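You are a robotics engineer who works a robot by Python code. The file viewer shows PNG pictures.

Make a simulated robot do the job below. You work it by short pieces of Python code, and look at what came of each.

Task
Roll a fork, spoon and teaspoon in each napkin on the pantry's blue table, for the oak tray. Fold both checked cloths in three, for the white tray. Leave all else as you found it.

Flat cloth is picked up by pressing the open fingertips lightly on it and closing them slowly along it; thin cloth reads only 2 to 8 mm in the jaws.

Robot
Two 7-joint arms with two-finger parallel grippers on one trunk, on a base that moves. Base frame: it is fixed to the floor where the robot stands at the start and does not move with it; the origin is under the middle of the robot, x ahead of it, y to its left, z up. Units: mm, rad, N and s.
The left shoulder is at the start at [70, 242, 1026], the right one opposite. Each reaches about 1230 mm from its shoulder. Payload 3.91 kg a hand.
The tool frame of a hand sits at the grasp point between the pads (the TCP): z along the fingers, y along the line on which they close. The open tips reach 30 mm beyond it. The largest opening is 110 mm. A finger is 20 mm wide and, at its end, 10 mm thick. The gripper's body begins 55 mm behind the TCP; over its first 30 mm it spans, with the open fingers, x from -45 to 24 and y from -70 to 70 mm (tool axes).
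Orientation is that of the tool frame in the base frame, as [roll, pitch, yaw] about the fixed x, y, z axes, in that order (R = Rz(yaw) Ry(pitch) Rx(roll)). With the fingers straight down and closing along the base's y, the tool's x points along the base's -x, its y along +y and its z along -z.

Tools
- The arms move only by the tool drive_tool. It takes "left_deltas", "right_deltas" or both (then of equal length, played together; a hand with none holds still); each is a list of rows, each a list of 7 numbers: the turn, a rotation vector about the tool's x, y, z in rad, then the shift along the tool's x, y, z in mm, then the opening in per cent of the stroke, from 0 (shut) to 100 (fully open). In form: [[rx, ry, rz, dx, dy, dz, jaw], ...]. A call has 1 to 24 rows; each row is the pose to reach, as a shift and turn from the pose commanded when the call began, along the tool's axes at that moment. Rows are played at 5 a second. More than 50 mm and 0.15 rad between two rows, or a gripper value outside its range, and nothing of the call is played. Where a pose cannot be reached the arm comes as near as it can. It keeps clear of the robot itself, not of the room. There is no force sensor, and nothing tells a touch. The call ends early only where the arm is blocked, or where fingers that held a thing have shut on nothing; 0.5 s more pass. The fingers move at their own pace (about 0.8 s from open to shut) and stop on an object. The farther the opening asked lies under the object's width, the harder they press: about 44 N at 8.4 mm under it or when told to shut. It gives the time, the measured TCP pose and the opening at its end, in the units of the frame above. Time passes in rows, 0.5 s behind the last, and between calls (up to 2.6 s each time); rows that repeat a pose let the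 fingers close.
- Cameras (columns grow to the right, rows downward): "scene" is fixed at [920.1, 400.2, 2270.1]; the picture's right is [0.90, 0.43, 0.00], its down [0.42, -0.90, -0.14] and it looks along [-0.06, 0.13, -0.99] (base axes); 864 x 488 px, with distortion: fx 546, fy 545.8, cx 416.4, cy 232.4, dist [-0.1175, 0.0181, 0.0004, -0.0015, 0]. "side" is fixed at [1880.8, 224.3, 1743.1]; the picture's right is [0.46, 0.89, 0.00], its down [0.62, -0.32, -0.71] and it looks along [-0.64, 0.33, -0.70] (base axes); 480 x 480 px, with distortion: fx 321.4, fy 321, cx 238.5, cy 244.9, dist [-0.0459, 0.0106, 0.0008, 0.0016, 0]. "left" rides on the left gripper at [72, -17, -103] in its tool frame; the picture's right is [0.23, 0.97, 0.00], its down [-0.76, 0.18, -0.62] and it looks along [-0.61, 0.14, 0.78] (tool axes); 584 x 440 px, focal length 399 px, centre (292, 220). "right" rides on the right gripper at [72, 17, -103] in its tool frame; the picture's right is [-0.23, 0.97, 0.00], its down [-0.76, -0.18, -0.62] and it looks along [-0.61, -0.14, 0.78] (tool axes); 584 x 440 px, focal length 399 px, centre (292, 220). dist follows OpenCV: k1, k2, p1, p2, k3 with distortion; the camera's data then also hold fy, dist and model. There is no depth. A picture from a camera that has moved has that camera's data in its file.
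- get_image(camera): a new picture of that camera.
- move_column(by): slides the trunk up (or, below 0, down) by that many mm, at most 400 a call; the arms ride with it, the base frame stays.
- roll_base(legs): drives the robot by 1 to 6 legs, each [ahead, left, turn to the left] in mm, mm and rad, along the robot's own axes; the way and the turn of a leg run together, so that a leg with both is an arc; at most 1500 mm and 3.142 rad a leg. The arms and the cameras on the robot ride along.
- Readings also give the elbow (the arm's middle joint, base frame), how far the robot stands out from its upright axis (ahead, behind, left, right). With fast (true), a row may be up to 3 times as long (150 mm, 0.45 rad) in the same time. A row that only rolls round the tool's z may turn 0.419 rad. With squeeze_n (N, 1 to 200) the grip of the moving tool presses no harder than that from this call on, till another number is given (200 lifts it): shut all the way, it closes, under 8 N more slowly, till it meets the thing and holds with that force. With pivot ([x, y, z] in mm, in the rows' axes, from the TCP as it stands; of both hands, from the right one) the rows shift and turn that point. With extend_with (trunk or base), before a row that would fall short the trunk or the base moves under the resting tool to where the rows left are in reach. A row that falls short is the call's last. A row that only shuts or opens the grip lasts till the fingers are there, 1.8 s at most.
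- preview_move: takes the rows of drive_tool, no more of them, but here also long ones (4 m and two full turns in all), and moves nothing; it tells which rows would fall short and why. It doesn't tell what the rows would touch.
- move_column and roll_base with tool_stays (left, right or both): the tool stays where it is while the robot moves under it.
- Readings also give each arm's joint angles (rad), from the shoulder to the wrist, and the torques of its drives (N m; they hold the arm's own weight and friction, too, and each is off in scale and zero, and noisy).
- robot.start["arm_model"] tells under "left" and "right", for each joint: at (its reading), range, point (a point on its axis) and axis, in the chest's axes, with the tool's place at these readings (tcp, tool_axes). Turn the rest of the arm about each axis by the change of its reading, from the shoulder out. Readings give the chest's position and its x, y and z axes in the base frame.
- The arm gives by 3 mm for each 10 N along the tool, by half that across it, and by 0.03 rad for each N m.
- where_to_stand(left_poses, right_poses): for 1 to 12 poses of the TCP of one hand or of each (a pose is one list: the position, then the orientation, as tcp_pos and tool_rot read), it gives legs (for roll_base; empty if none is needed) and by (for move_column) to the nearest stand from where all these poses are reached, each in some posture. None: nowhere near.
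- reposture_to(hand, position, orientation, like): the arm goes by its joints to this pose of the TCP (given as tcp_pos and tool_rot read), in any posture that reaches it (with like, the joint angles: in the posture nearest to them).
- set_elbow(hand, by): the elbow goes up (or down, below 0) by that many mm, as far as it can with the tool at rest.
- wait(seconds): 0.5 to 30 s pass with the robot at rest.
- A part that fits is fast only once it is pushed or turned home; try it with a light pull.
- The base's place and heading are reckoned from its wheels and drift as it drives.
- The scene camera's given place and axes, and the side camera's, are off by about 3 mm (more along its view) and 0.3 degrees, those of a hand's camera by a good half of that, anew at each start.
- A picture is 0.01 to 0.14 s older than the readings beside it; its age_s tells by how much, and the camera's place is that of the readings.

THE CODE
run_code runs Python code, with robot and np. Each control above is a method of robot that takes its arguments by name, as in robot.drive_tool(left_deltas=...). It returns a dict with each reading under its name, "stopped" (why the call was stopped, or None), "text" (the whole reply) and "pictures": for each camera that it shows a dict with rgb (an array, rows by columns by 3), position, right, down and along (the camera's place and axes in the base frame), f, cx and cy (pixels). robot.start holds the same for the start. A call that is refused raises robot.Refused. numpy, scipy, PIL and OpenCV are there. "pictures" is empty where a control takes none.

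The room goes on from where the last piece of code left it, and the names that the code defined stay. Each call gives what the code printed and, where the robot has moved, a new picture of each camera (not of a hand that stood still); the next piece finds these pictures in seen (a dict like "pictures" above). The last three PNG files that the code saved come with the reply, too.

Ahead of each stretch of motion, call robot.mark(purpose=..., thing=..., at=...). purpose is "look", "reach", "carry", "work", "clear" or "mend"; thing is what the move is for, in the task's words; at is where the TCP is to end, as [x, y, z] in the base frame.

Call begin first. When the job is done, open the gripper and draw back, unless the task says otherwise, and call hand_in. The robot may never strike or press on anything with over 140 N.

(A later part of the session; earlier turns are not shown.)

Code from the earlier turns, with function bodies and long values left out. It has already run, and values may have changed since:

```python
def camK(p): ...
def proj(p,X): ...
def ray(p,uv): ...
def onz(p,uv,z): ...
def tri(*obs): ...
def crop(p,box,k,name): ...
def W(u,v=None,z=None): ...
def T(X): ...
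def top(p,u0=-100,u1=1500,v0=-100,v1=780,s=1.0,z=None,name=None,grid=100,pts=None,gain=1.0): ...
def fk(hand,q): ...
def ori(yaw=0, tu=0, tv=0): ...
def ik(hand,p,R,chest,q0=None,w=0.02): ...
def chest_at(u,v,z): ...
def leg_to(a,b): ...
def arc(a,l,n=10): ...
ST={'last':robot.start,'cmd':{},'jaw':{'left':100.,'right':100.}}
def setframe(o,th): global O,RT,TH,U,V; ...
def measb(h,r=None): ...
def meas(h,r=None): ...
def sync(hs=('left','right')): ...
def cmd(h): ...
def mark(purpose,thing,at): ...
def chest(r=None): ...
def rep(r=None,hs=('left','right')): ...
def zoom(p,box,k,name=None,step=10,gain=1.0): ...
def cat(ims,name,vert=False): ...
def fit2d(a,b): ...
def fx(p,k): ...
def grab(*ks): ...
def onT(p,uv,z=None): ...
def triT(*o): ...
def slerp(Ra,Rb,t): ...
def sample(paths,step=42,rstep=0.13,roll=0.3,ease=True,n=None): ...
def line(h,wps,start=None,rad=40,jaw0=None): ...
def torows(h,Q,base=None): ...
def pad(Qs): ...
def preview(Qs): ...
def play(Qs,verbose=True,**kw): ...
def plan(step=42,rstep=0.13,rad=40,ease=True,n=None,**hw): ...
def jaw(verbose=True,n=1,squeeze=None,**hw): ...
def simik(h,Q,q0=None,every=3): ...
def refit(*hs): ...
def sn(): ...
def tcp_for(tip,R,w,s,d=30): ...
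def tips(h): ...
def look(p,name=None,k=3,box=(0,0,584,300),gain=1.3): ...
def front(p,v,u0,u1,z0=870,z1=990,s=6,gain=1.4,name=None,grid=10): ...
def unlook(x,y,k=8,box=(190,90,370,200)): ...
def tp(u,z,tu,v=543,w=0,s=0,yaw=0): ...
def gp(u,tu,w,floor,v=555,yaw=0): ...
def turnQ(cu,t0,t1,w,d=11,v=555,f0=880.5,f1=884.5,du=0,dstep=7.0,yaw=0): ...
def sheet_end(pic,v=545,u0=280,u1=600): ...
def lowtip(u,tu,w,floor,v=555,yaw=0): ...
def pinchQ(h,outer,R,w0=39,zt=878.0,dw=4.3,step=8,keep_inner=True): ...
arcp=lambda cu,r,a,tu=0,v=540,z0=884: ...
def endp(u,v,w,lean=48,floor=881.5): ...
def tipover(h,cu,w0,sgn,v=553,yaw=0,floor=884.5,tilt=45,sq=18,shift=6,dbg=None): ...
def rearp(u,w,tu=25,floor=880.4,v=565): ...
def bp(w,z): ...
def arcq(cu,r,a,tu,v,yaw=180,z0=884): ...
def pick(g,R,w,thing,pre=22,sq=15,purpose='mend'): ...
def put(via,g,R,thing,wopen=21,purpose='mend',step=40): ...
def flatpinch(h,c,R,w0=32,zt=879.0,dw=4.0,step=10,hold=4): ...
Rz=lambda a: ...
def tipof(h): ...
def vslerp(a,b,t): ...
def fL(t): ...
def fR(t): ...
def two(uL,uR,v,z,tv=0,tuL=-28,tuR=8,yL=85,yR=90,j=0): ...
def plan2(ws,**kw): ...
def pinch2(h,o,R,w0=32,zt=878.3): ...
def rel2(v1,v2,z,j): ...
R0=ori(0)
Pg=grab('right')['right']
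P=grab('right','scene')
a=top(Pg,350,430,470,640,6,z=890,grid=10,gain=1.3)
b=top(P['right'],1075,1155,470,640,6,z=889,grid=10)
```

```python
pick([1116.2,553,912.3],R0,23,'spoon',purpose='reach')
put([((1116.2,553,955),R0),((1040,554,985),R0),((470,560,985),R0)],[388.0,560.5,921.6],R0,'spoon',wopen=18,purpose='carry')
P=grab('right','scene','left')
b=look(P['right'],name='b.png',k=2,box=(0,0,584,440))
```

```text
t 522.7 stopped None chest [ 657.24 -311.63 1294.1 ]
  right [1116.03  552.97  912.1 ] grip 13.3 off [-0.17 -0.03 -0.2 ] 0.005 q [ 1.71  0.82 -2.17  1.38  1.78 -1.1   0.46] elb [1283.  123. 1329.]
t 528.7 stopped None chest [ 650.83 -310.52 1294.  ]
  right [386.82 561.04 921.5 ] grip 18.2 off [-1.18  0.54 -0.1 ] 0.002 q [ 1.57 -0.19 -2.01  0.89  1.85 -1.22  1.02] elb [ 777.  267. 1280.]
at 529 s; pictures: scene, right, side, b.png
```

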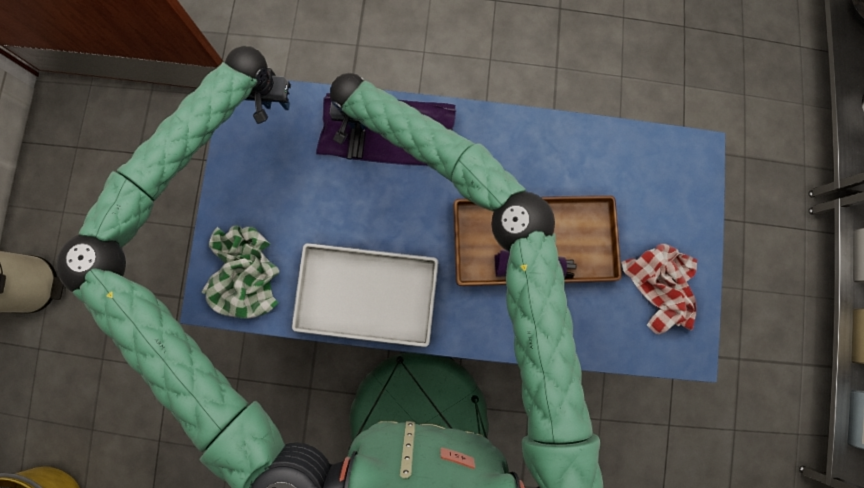

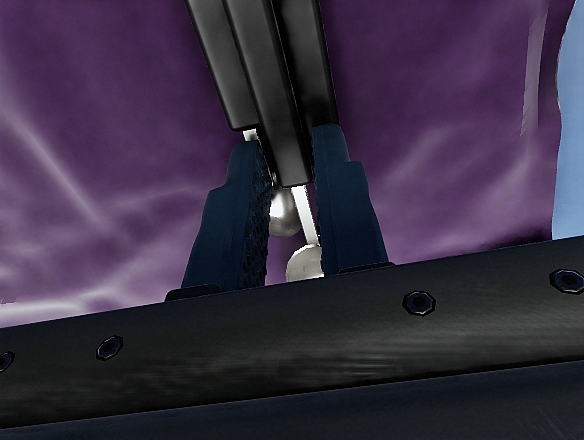

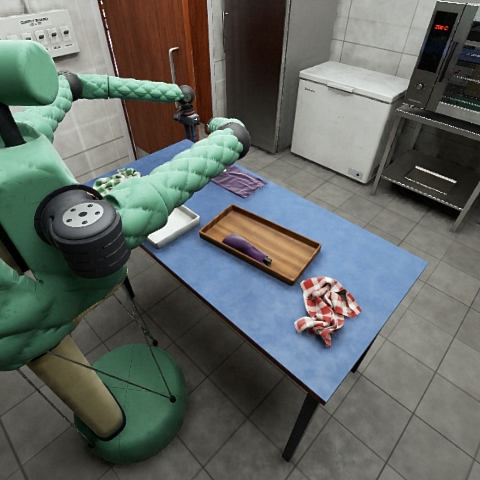

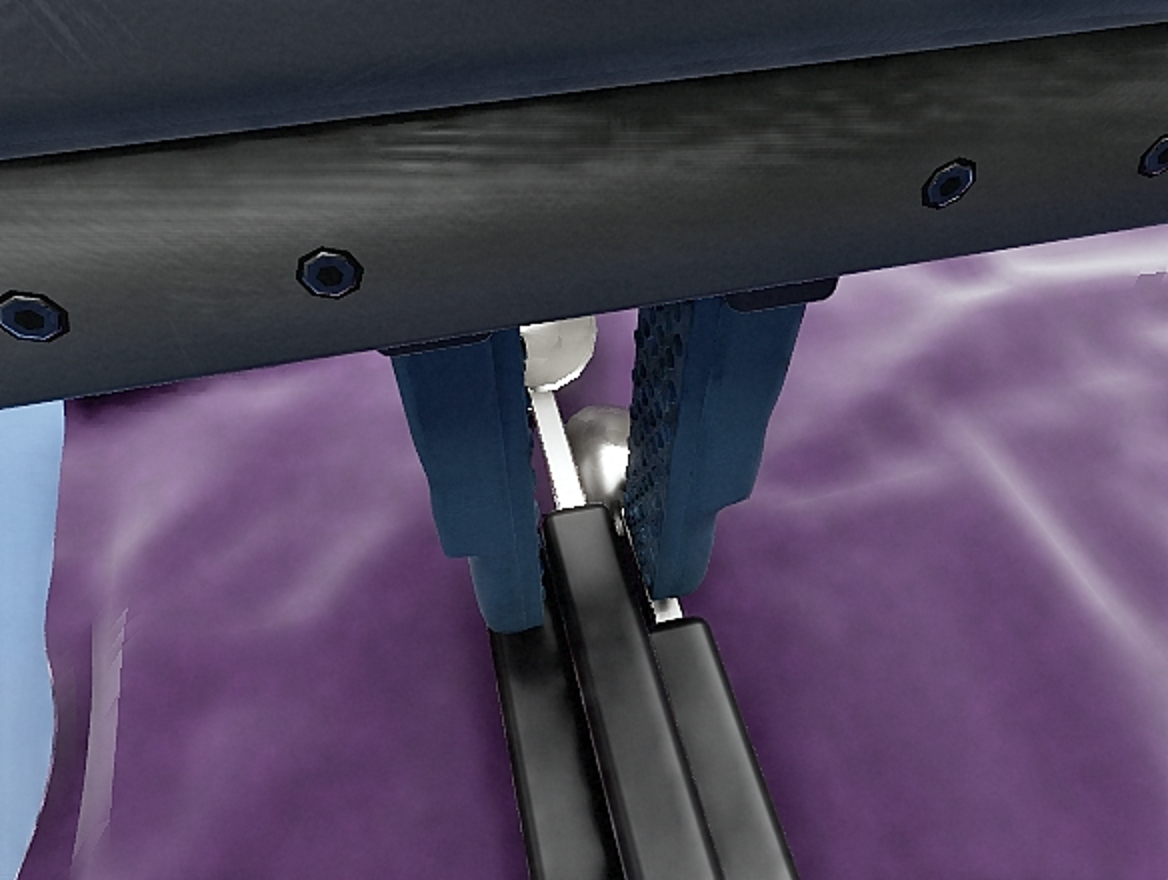

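```python
mark('clear','spoon',[400,330,960])
RO=ori(0,0,-45)
Qr=plan(step=35,rad=25,right=[((388,560.5,965),R0,18),((392,480,990),ori(0,0,-15),18),((400,330,960),RO,18)])
play(Qr)
mark('reach','napkin',[305,561,925])
RL=ori(0,-4)
pL=tcp_for((287,561,903),RL,36,1 if RL[2,1]<0 else -1)
play(plan(step=35,rad=25,left=[(pL+[-20,0,35],RL,36),(pL,RL,36)]))
P=grab('right','scene','left')
a=front(P['right'],474,270,450,z0=870,z1=950,s=7,name='a.png')
b=look(P['left'],name='b.png',k=2,box=(0,0,584,440))
c=top(P['left'],260,420,490,660,6,z=882,grid=10,name='c.png',gain=1.3)
```

```text
t 531.8 stopped None chest [ 650.81 -312.   1295.6 ]
  right [399.46 329.79 960.5 ] grip 18.2 off [-0.54 -0.21  0.5 ] 0.007 q [ 1.79 -0.14 -2.14  1.83  0.87 -1.32  2.22] elb [ 805.  264. 1392.]
t 533.3 stopped None chest [ 651.46 -311.39 1294.5 ]
  left [302.34 560.37 934.7 ] grip 37.2 off [-0.53 -0.63  0.52] 0.005 q [ 1.59  0.84 -1.9   1.47  1.67 -1.2   0.62] elb [  43.  143. 1290.]
at 533 s; pictures: scene, right, left, side, a.png, b.png, c.png
```

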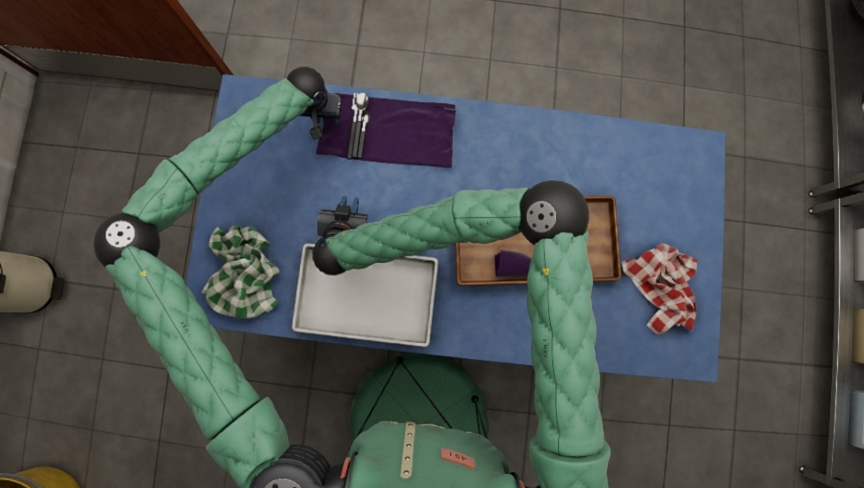

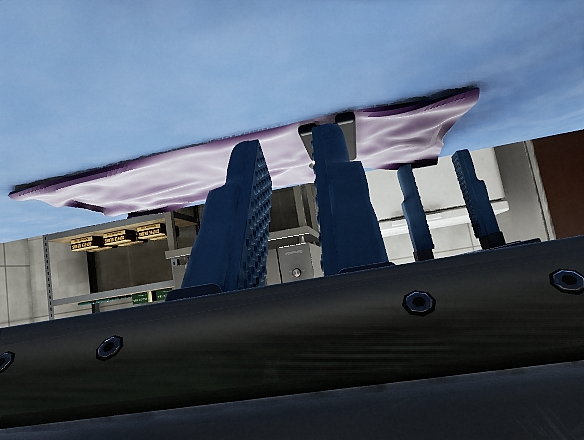

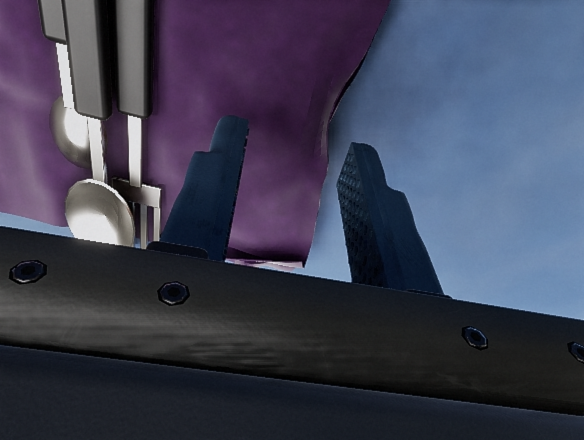

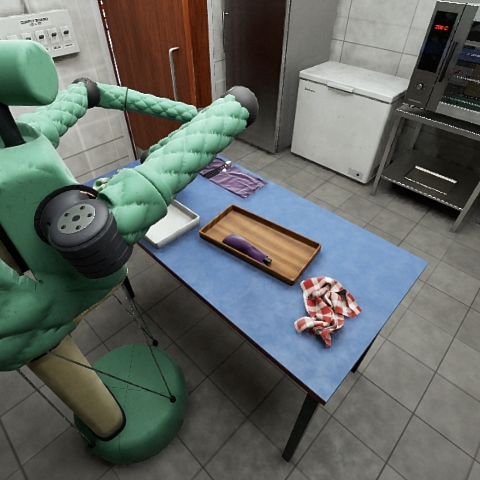

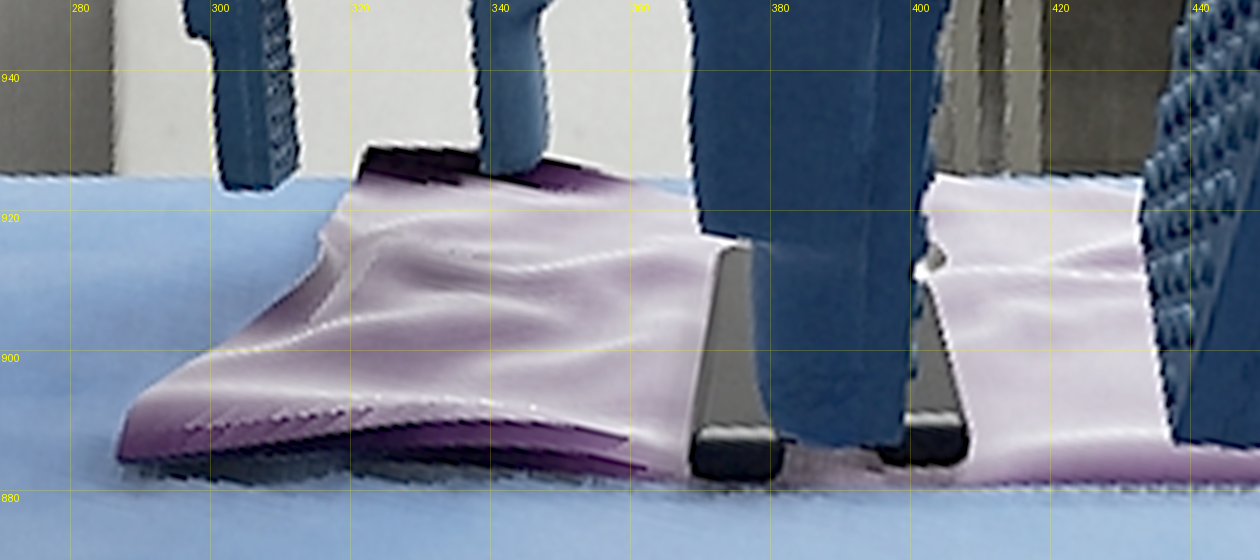

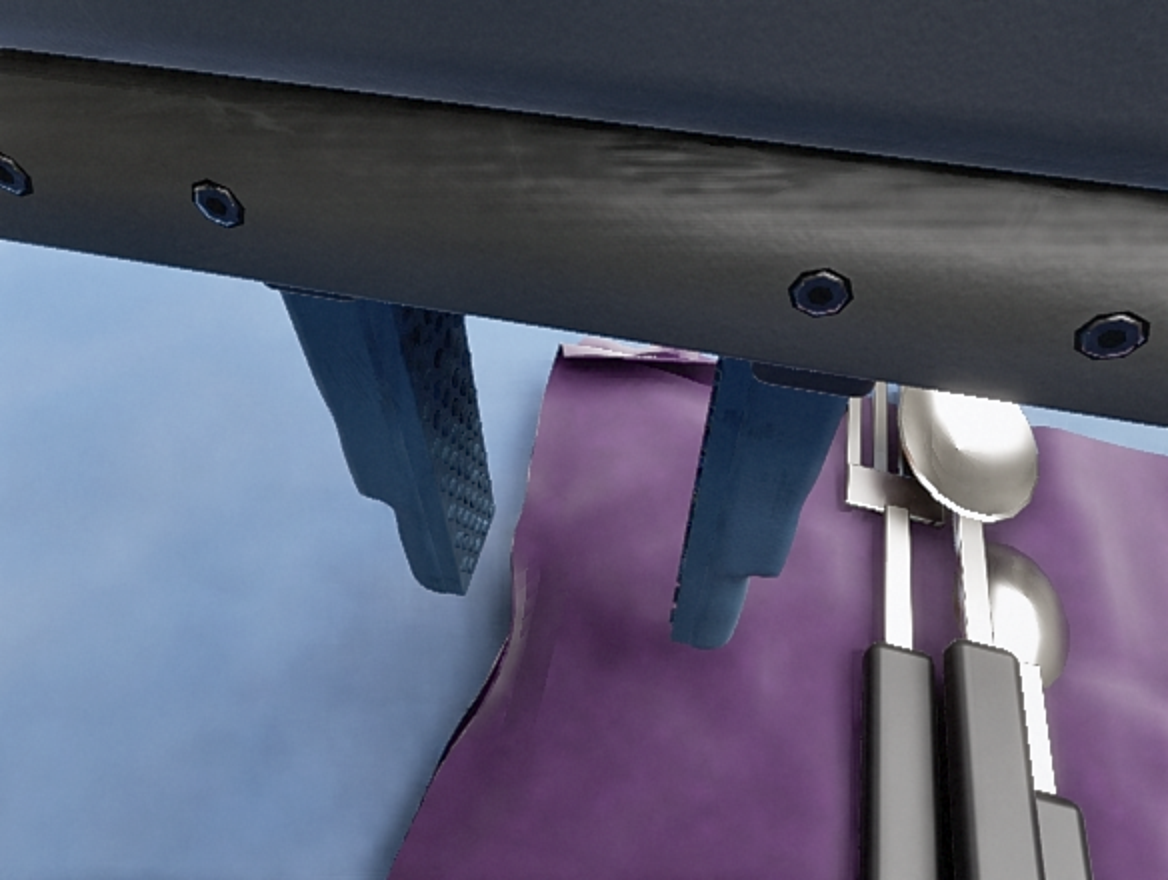

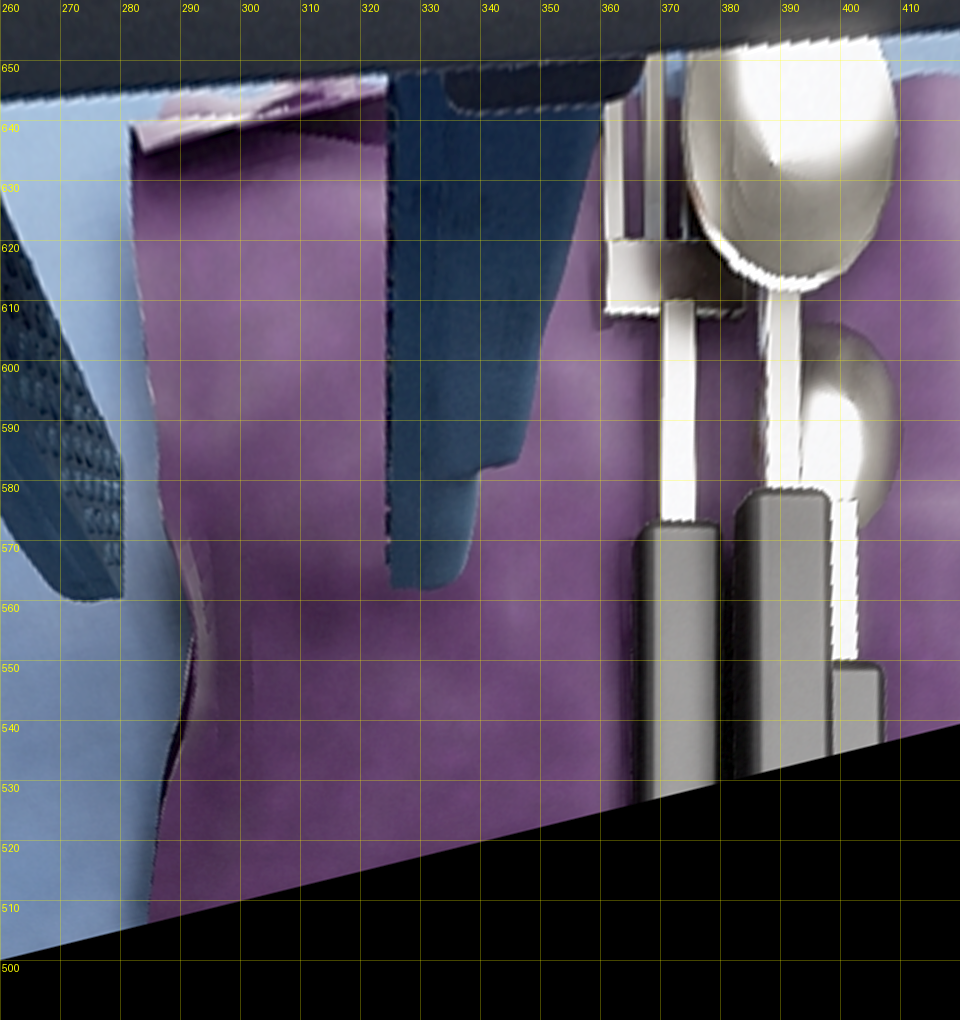

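```python
mark('work','napkin',[315,561,908])
Q=pinchQ('left',(284.5,561),RL,w0=37,zt=878.0)
pr,Rr=cmd('right')
play({'left':Q,'right':[(pr,Rr,80)]*len(Q)},squeeze_n=25)
t0=tipof('left'); print(t0)
cu=366; r0=cu-t0[0]; print(r0)
play(plan(step=8,rad=5,left=[(*arcp(cu,r0-1,22,-4,561,z0=881),0)]))
P=grab('right','left')
a=front(P['right'],520,270,450,z0=870,z1=950,s=7,name='a.png')
b=look(P['left'],name='b.png',k=2,box=(0,0,584,440))
```

```text
t 536.6 stopped None chest [ 651.85 -312.07 1292.  ]
  left [312.79 560.63 910.5 ] grip 2.9 off [ 0.15 -0.37  1.3 ] 0.007 q [ 1.57  0.82 -1.92  1.45  1.67 -1.17  0.63] elb [  51.  151. 1280.]
  right [399.56 329.75 960.4 ] grip 79.8 off [-0.44 -0.25  0.4 ] 0.004 q [ 1.79 -0.14 -2.13  1.83  0.87 -1.32  2.21] elb [ 804.  264. 1391.]
[314.73 561.   879.27]
51.26644266074629
t 537.9 stopped None chest [ 651.8  -311.63 1291.9 ]
  left [317.21 560.47 930.1 ] grip 2.9 off [-0.09 -0.53  0.34] 0.005 q [ 1.6   0.83 -1.92  1.47  1.67 -1.19  0.64] elb [  51.  150. 1291.]
at 538 s; pictures: scene, right, left, side, a.png, b.png
```

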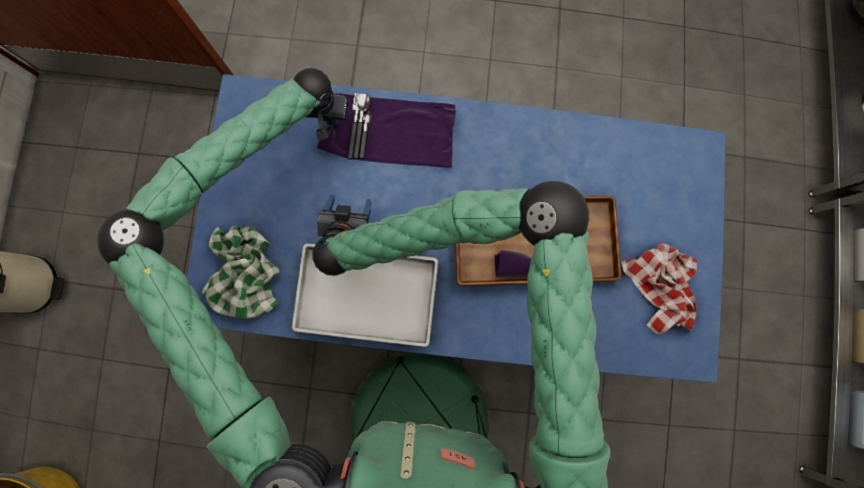

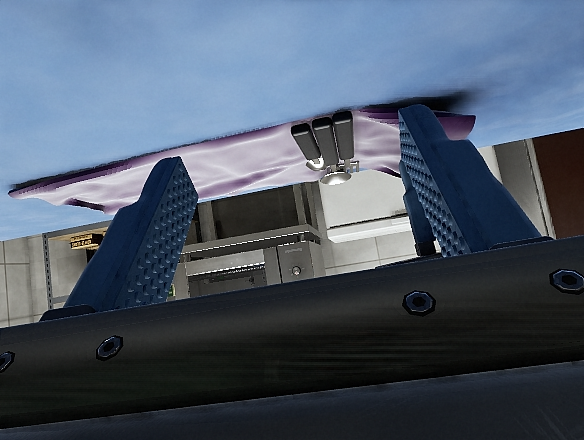

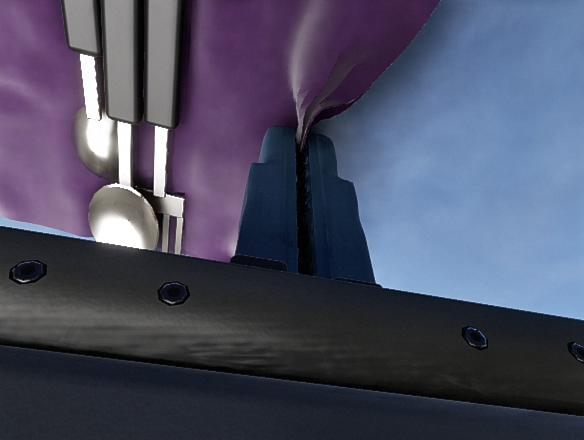

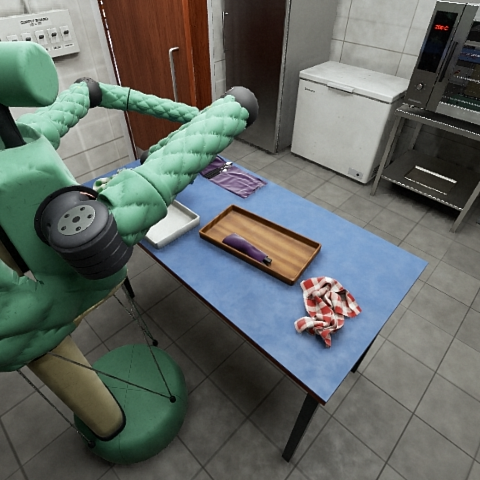

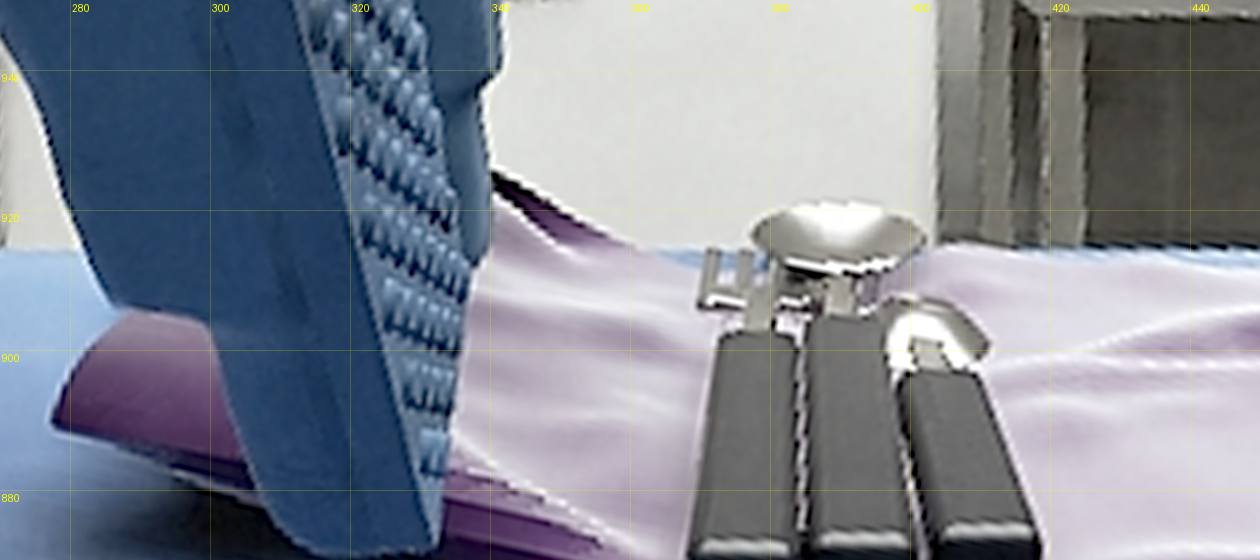

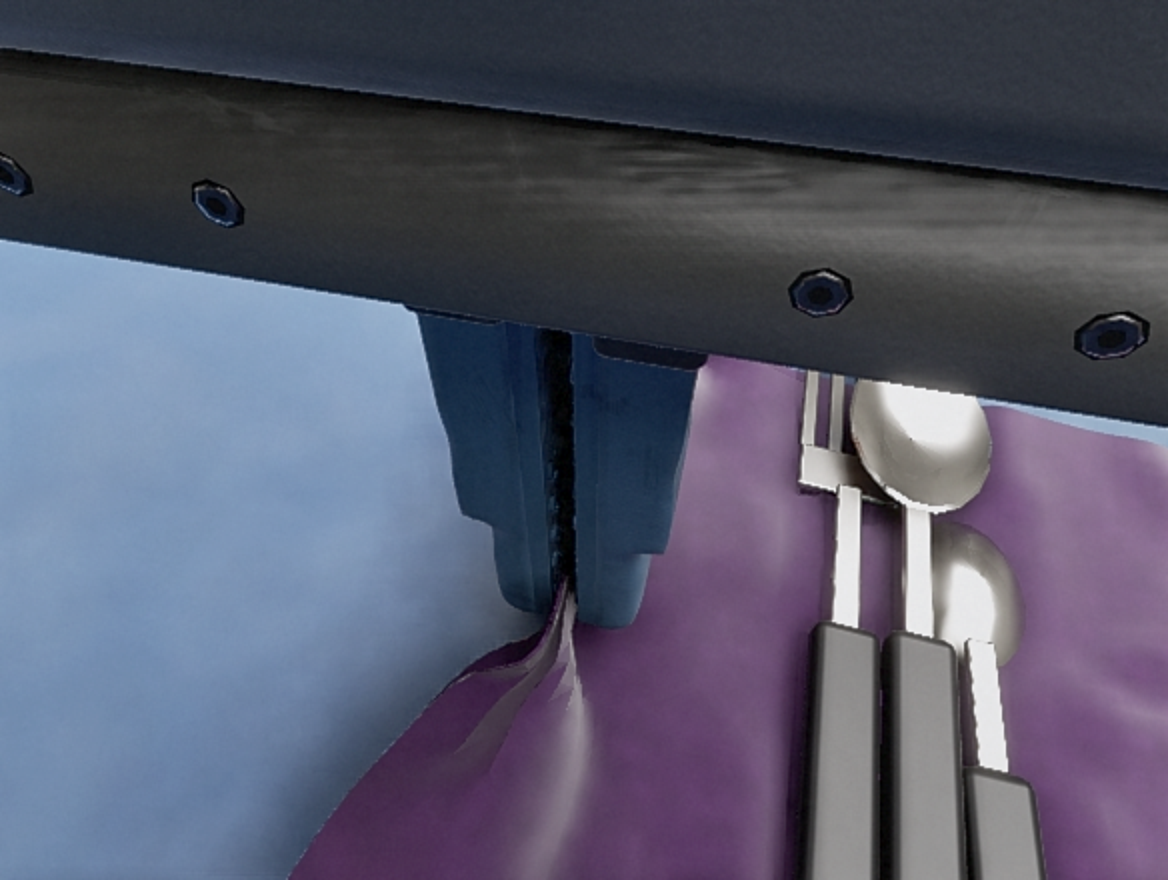

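```python
mark('work','napkin',[428,561,925])
wp=[(*arcp(366,50.5,a_,t_,561,z0=881),0) for a_,t_ in [(45,-4),(68,0),(90,8)]]
wp+=[(*arcp(367,43.5,a_,t_,561,z0=889),0) for a_,t_ in [(112,20),(135,32)]]
play(plan(step=14,rad=10,left=wp))
P=grab('right','left','scene')
a=front(P['right'],520,310,490,z0=860,z1=960,s=6,name='a.png')
b=look(P['left'],name='b.png',k=2,box=(0,0,584,440))
c=top(P['scene'],260,480,440,690,4,z=895,grid=20,name='c.png',gain=1.5)
```

```text
t 541.1 stopped None chest [ 653.34 -310.92 1294.8 ]
  left [414.08 560.57 945.2 ] grip 2.9 off [ 0.42 -0.43 -0.  ] 0.004 q [ 1.7   0.51 -2.13  1.46  1.41 -1.55  0.99] elb [ 191.  240. 1340.]
at 541 s; pictures: scene, left, side, a.png, b.png, c.png
```

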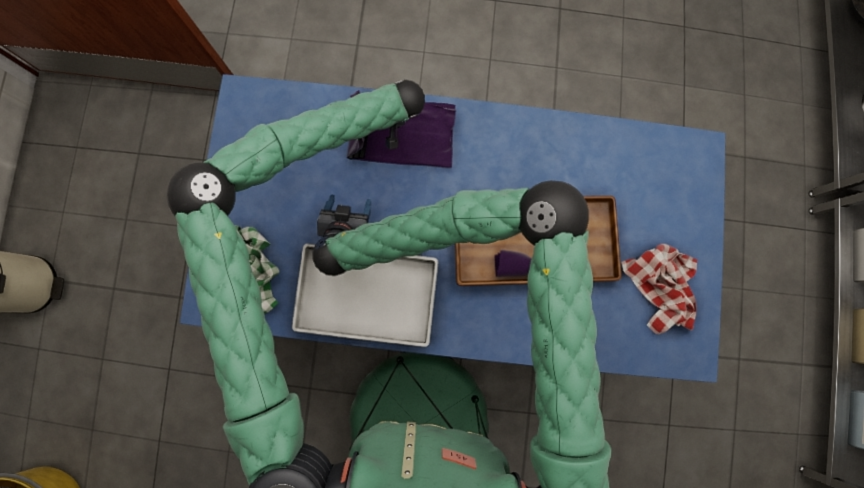

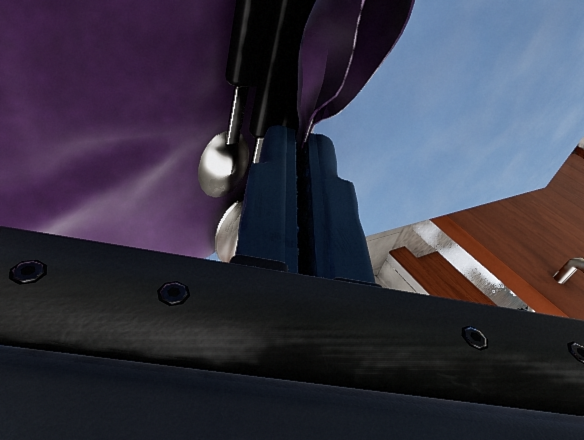

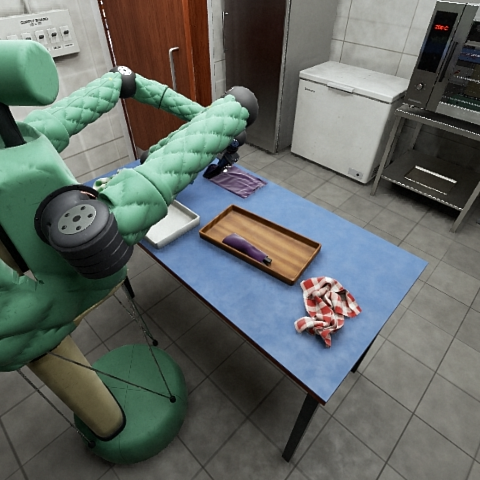

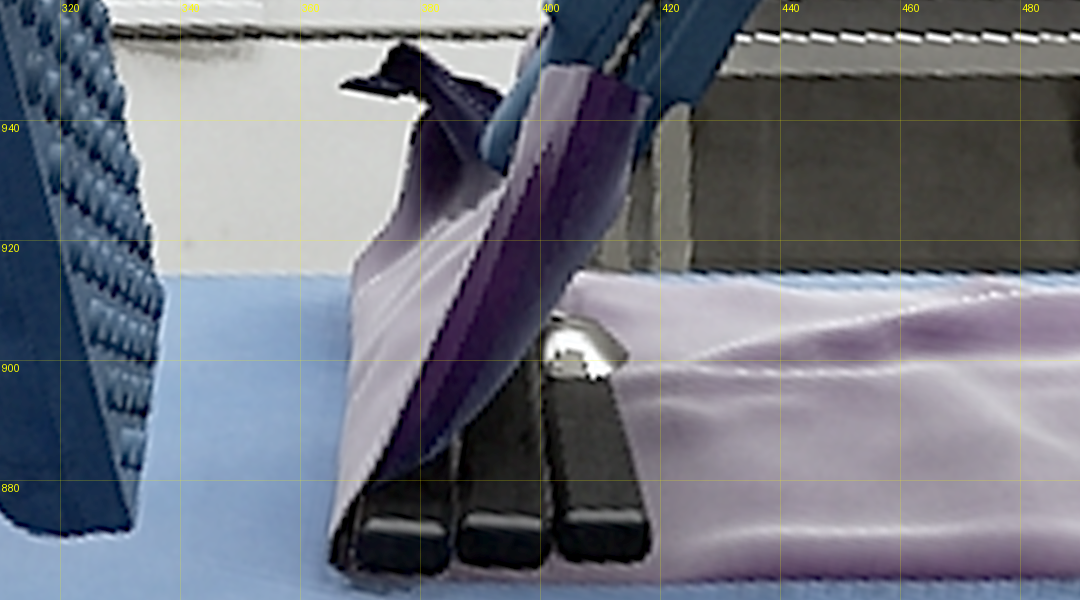

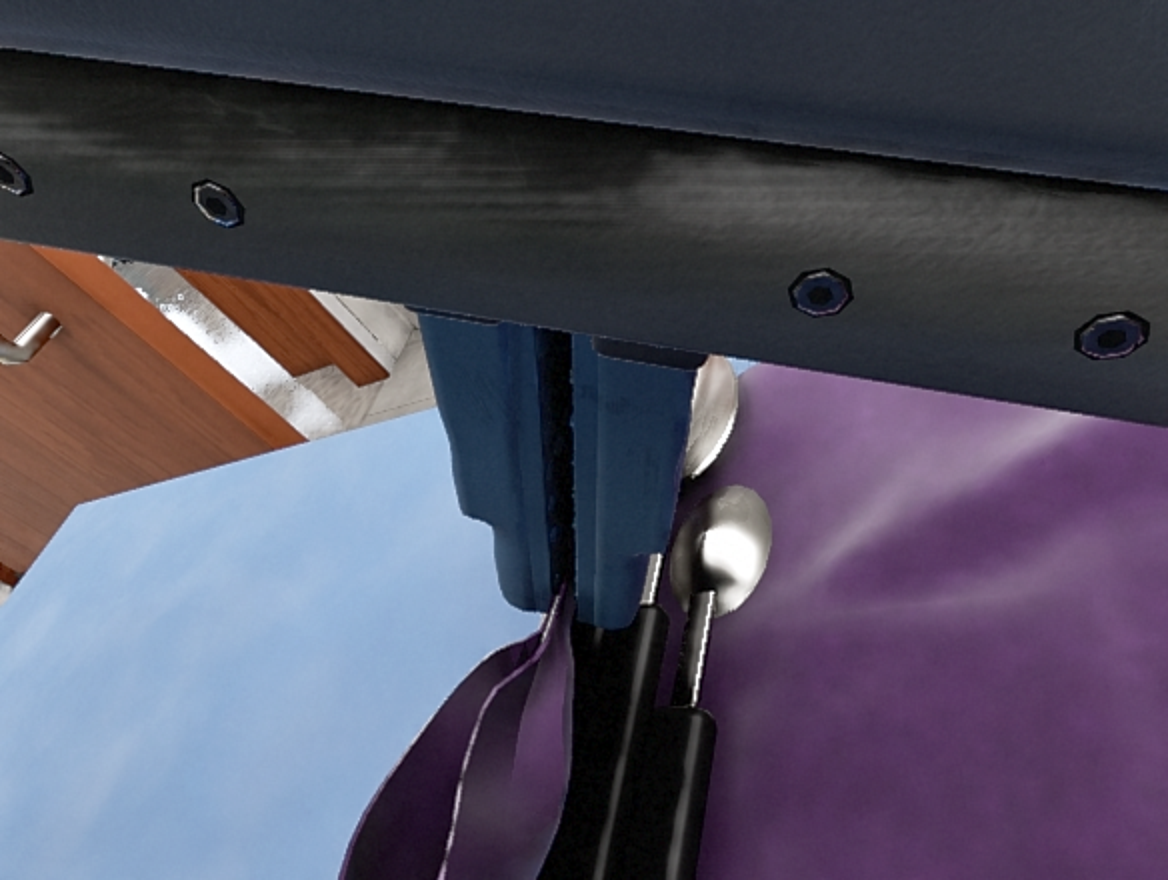

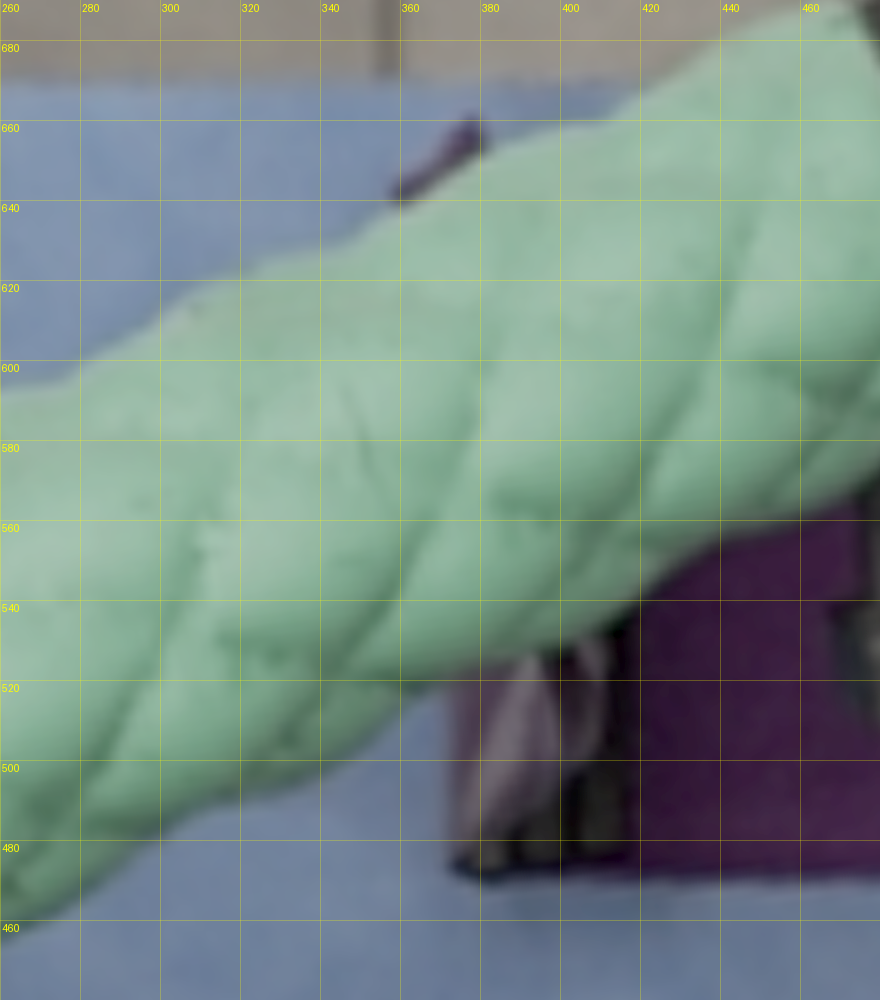

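```python
wp=[(*tp(407,910,44,561),0),(*tp(414,898,52,561),0)]
play(plan(step=9,rad=8,left=wp))
P=grab('right','left','scene')
a=front(P['right'],520,310,490,z0=860,z1=960,s=6,name='a.png')
b=look(P['left'],name='b.png',k=2,box=(0,0,584,440))
c=top(P['scene'],260,480,440,690,4,z=895,grid=20,name='c.png',gain=1.5)
```

```text
t 543.7 stopped None chest [ 654.4  -310.68 1295.  ]
  left [437.74 561.34 917.1 ] grip 2.9 off [0.1  0.34 0.63] 0.000 q [ 1.67  0.33 -2.26  1.36  1.33 -1.74  1.06] elb [ 278.  273. 1323.]
at 544 s; pictures: scene, left, side, a.png, b.png, c.png
```

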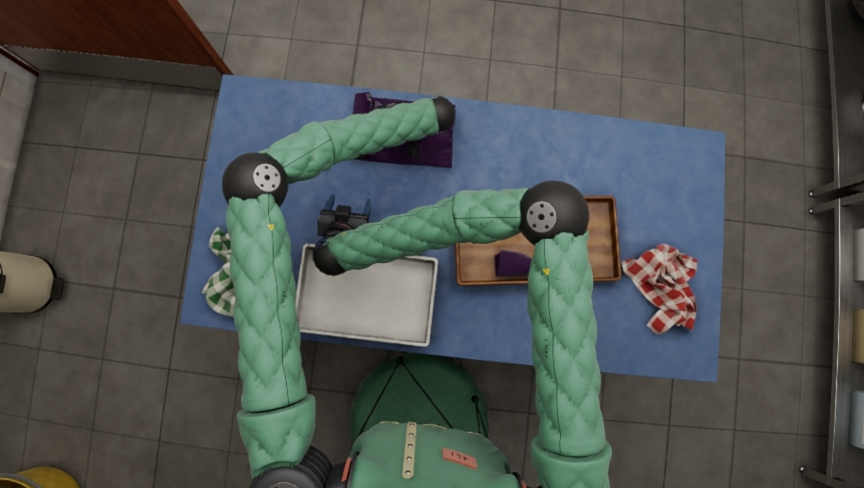

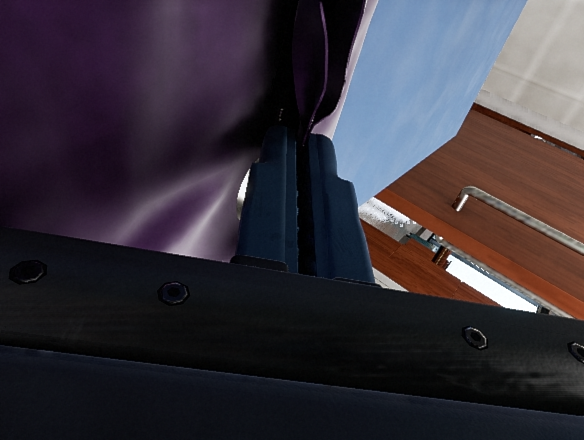

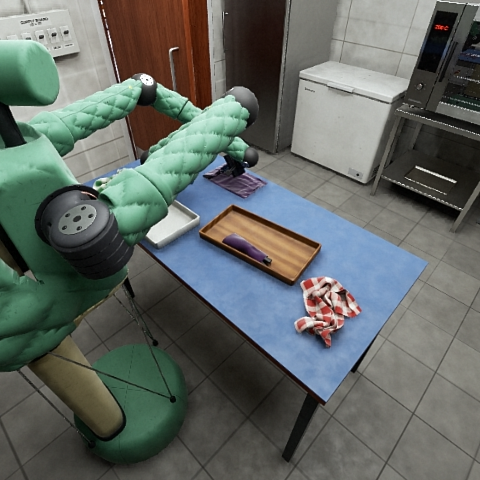

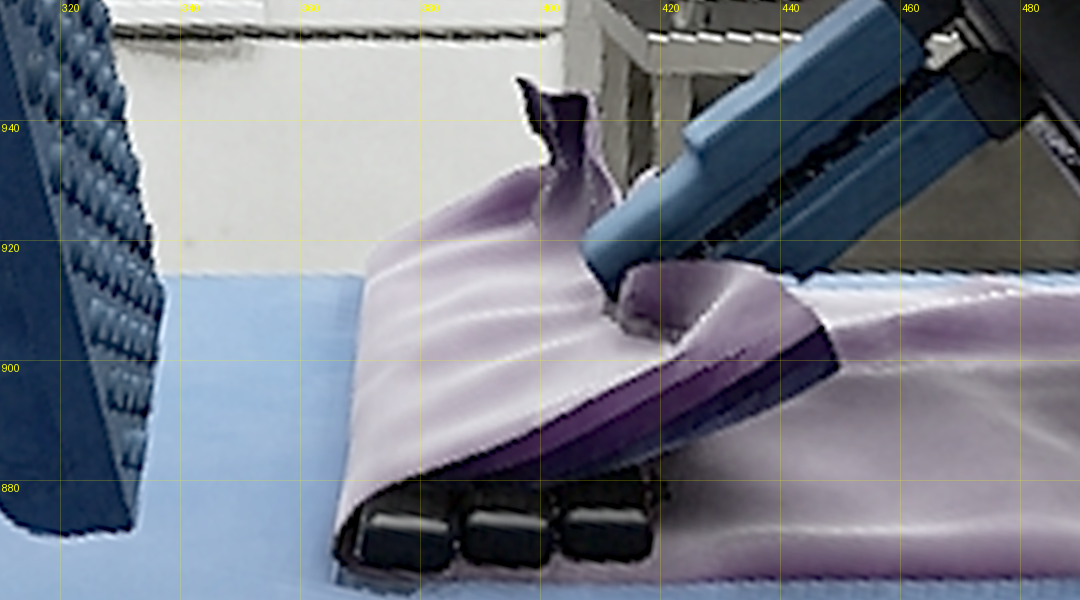

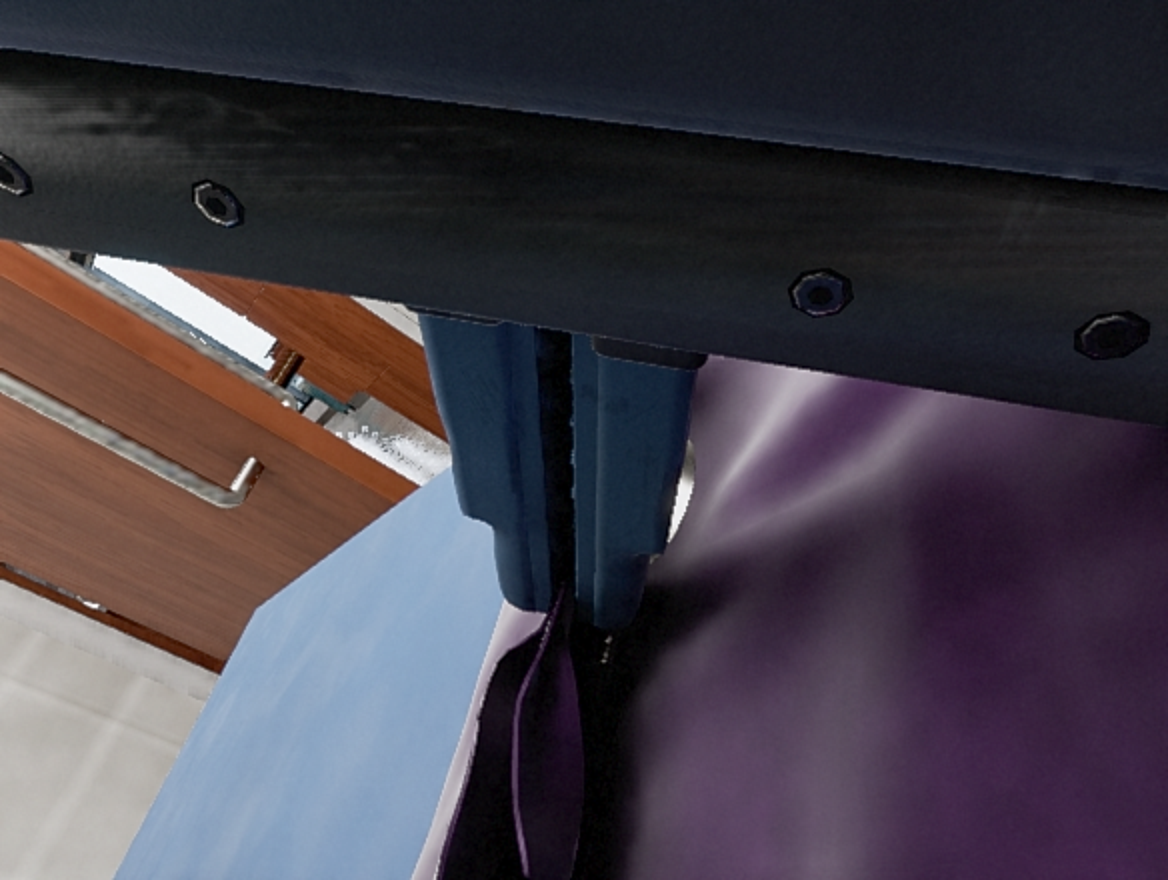

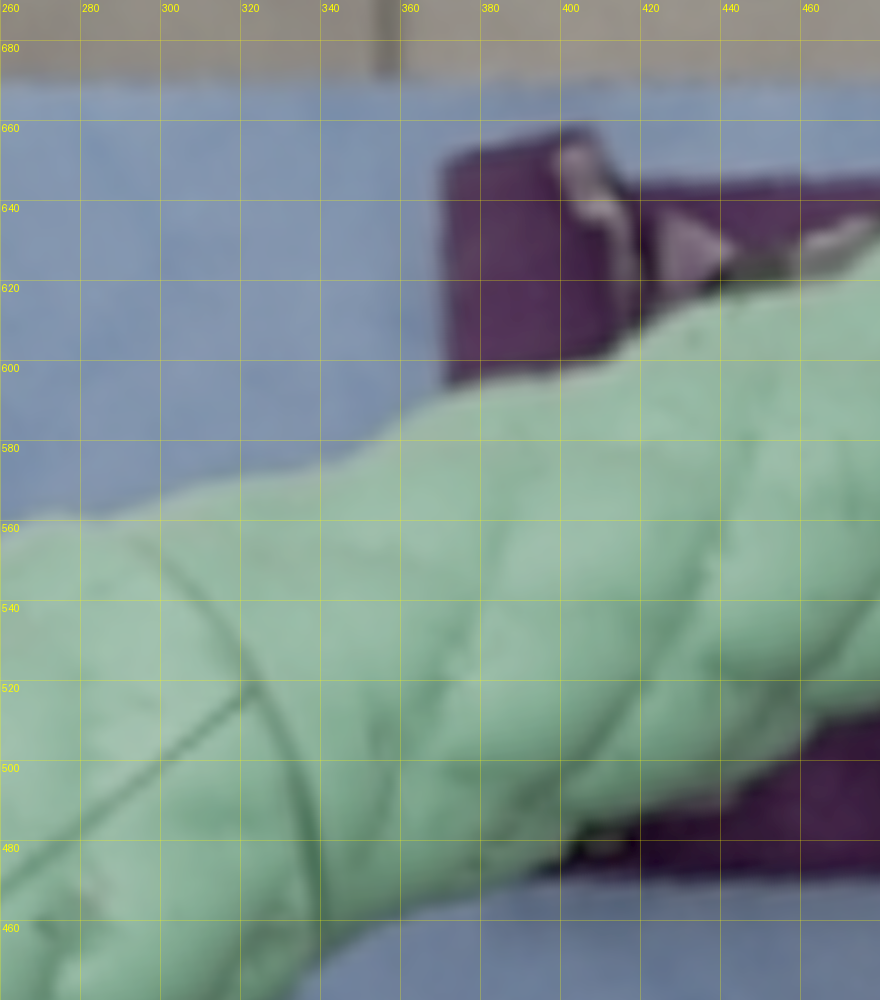

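```python
p0,Rn=cmd('left')
mark('reach','napkin',[630,561,935])
p1=p0+[0,0,1.5]
play({'left':[(p1,Rn,14),(p1,Rn,14)]},False)
RT4=ori(0,4); sT=1 if RT4[2,1]<0 else -1
pT=tcp_for((647,561,905),RT4,38,sT)
play(plan(step=30,rad=15,left=[(p1+[22,0,10],Rn,14),(p1+[60,0,30],ori(0,45),20),(pT+[-25,0,25],ori(0,8),38),(pT,RT4,38)]))
P=grab('right','left','scene')
a=front(P['right'],520,330,680,z0=860,z1=960,s=4,name='a.png')
b=look(P['left'],name='b.png',k=2,box=(0,0,584,440))
c=top(P['left'],540,700,490,660,6,z=882,grid=10,name='c.png',gain=1.3)
```

```text
t 546.9 stopped None chest [ 654.68 -310.78 1294.4 ]
  left [629.74 560.9  936.6 ] grip 36.9 off [-0.4  -0.1   0.35] 0.003 q [ 1.57  0.38 -1.87  1.4   1.57 -1.32  1.04] elb [ 257.  268. 1283.]
at 547 s; pictures: scene, left, side, a.png, b.png, c.png
```

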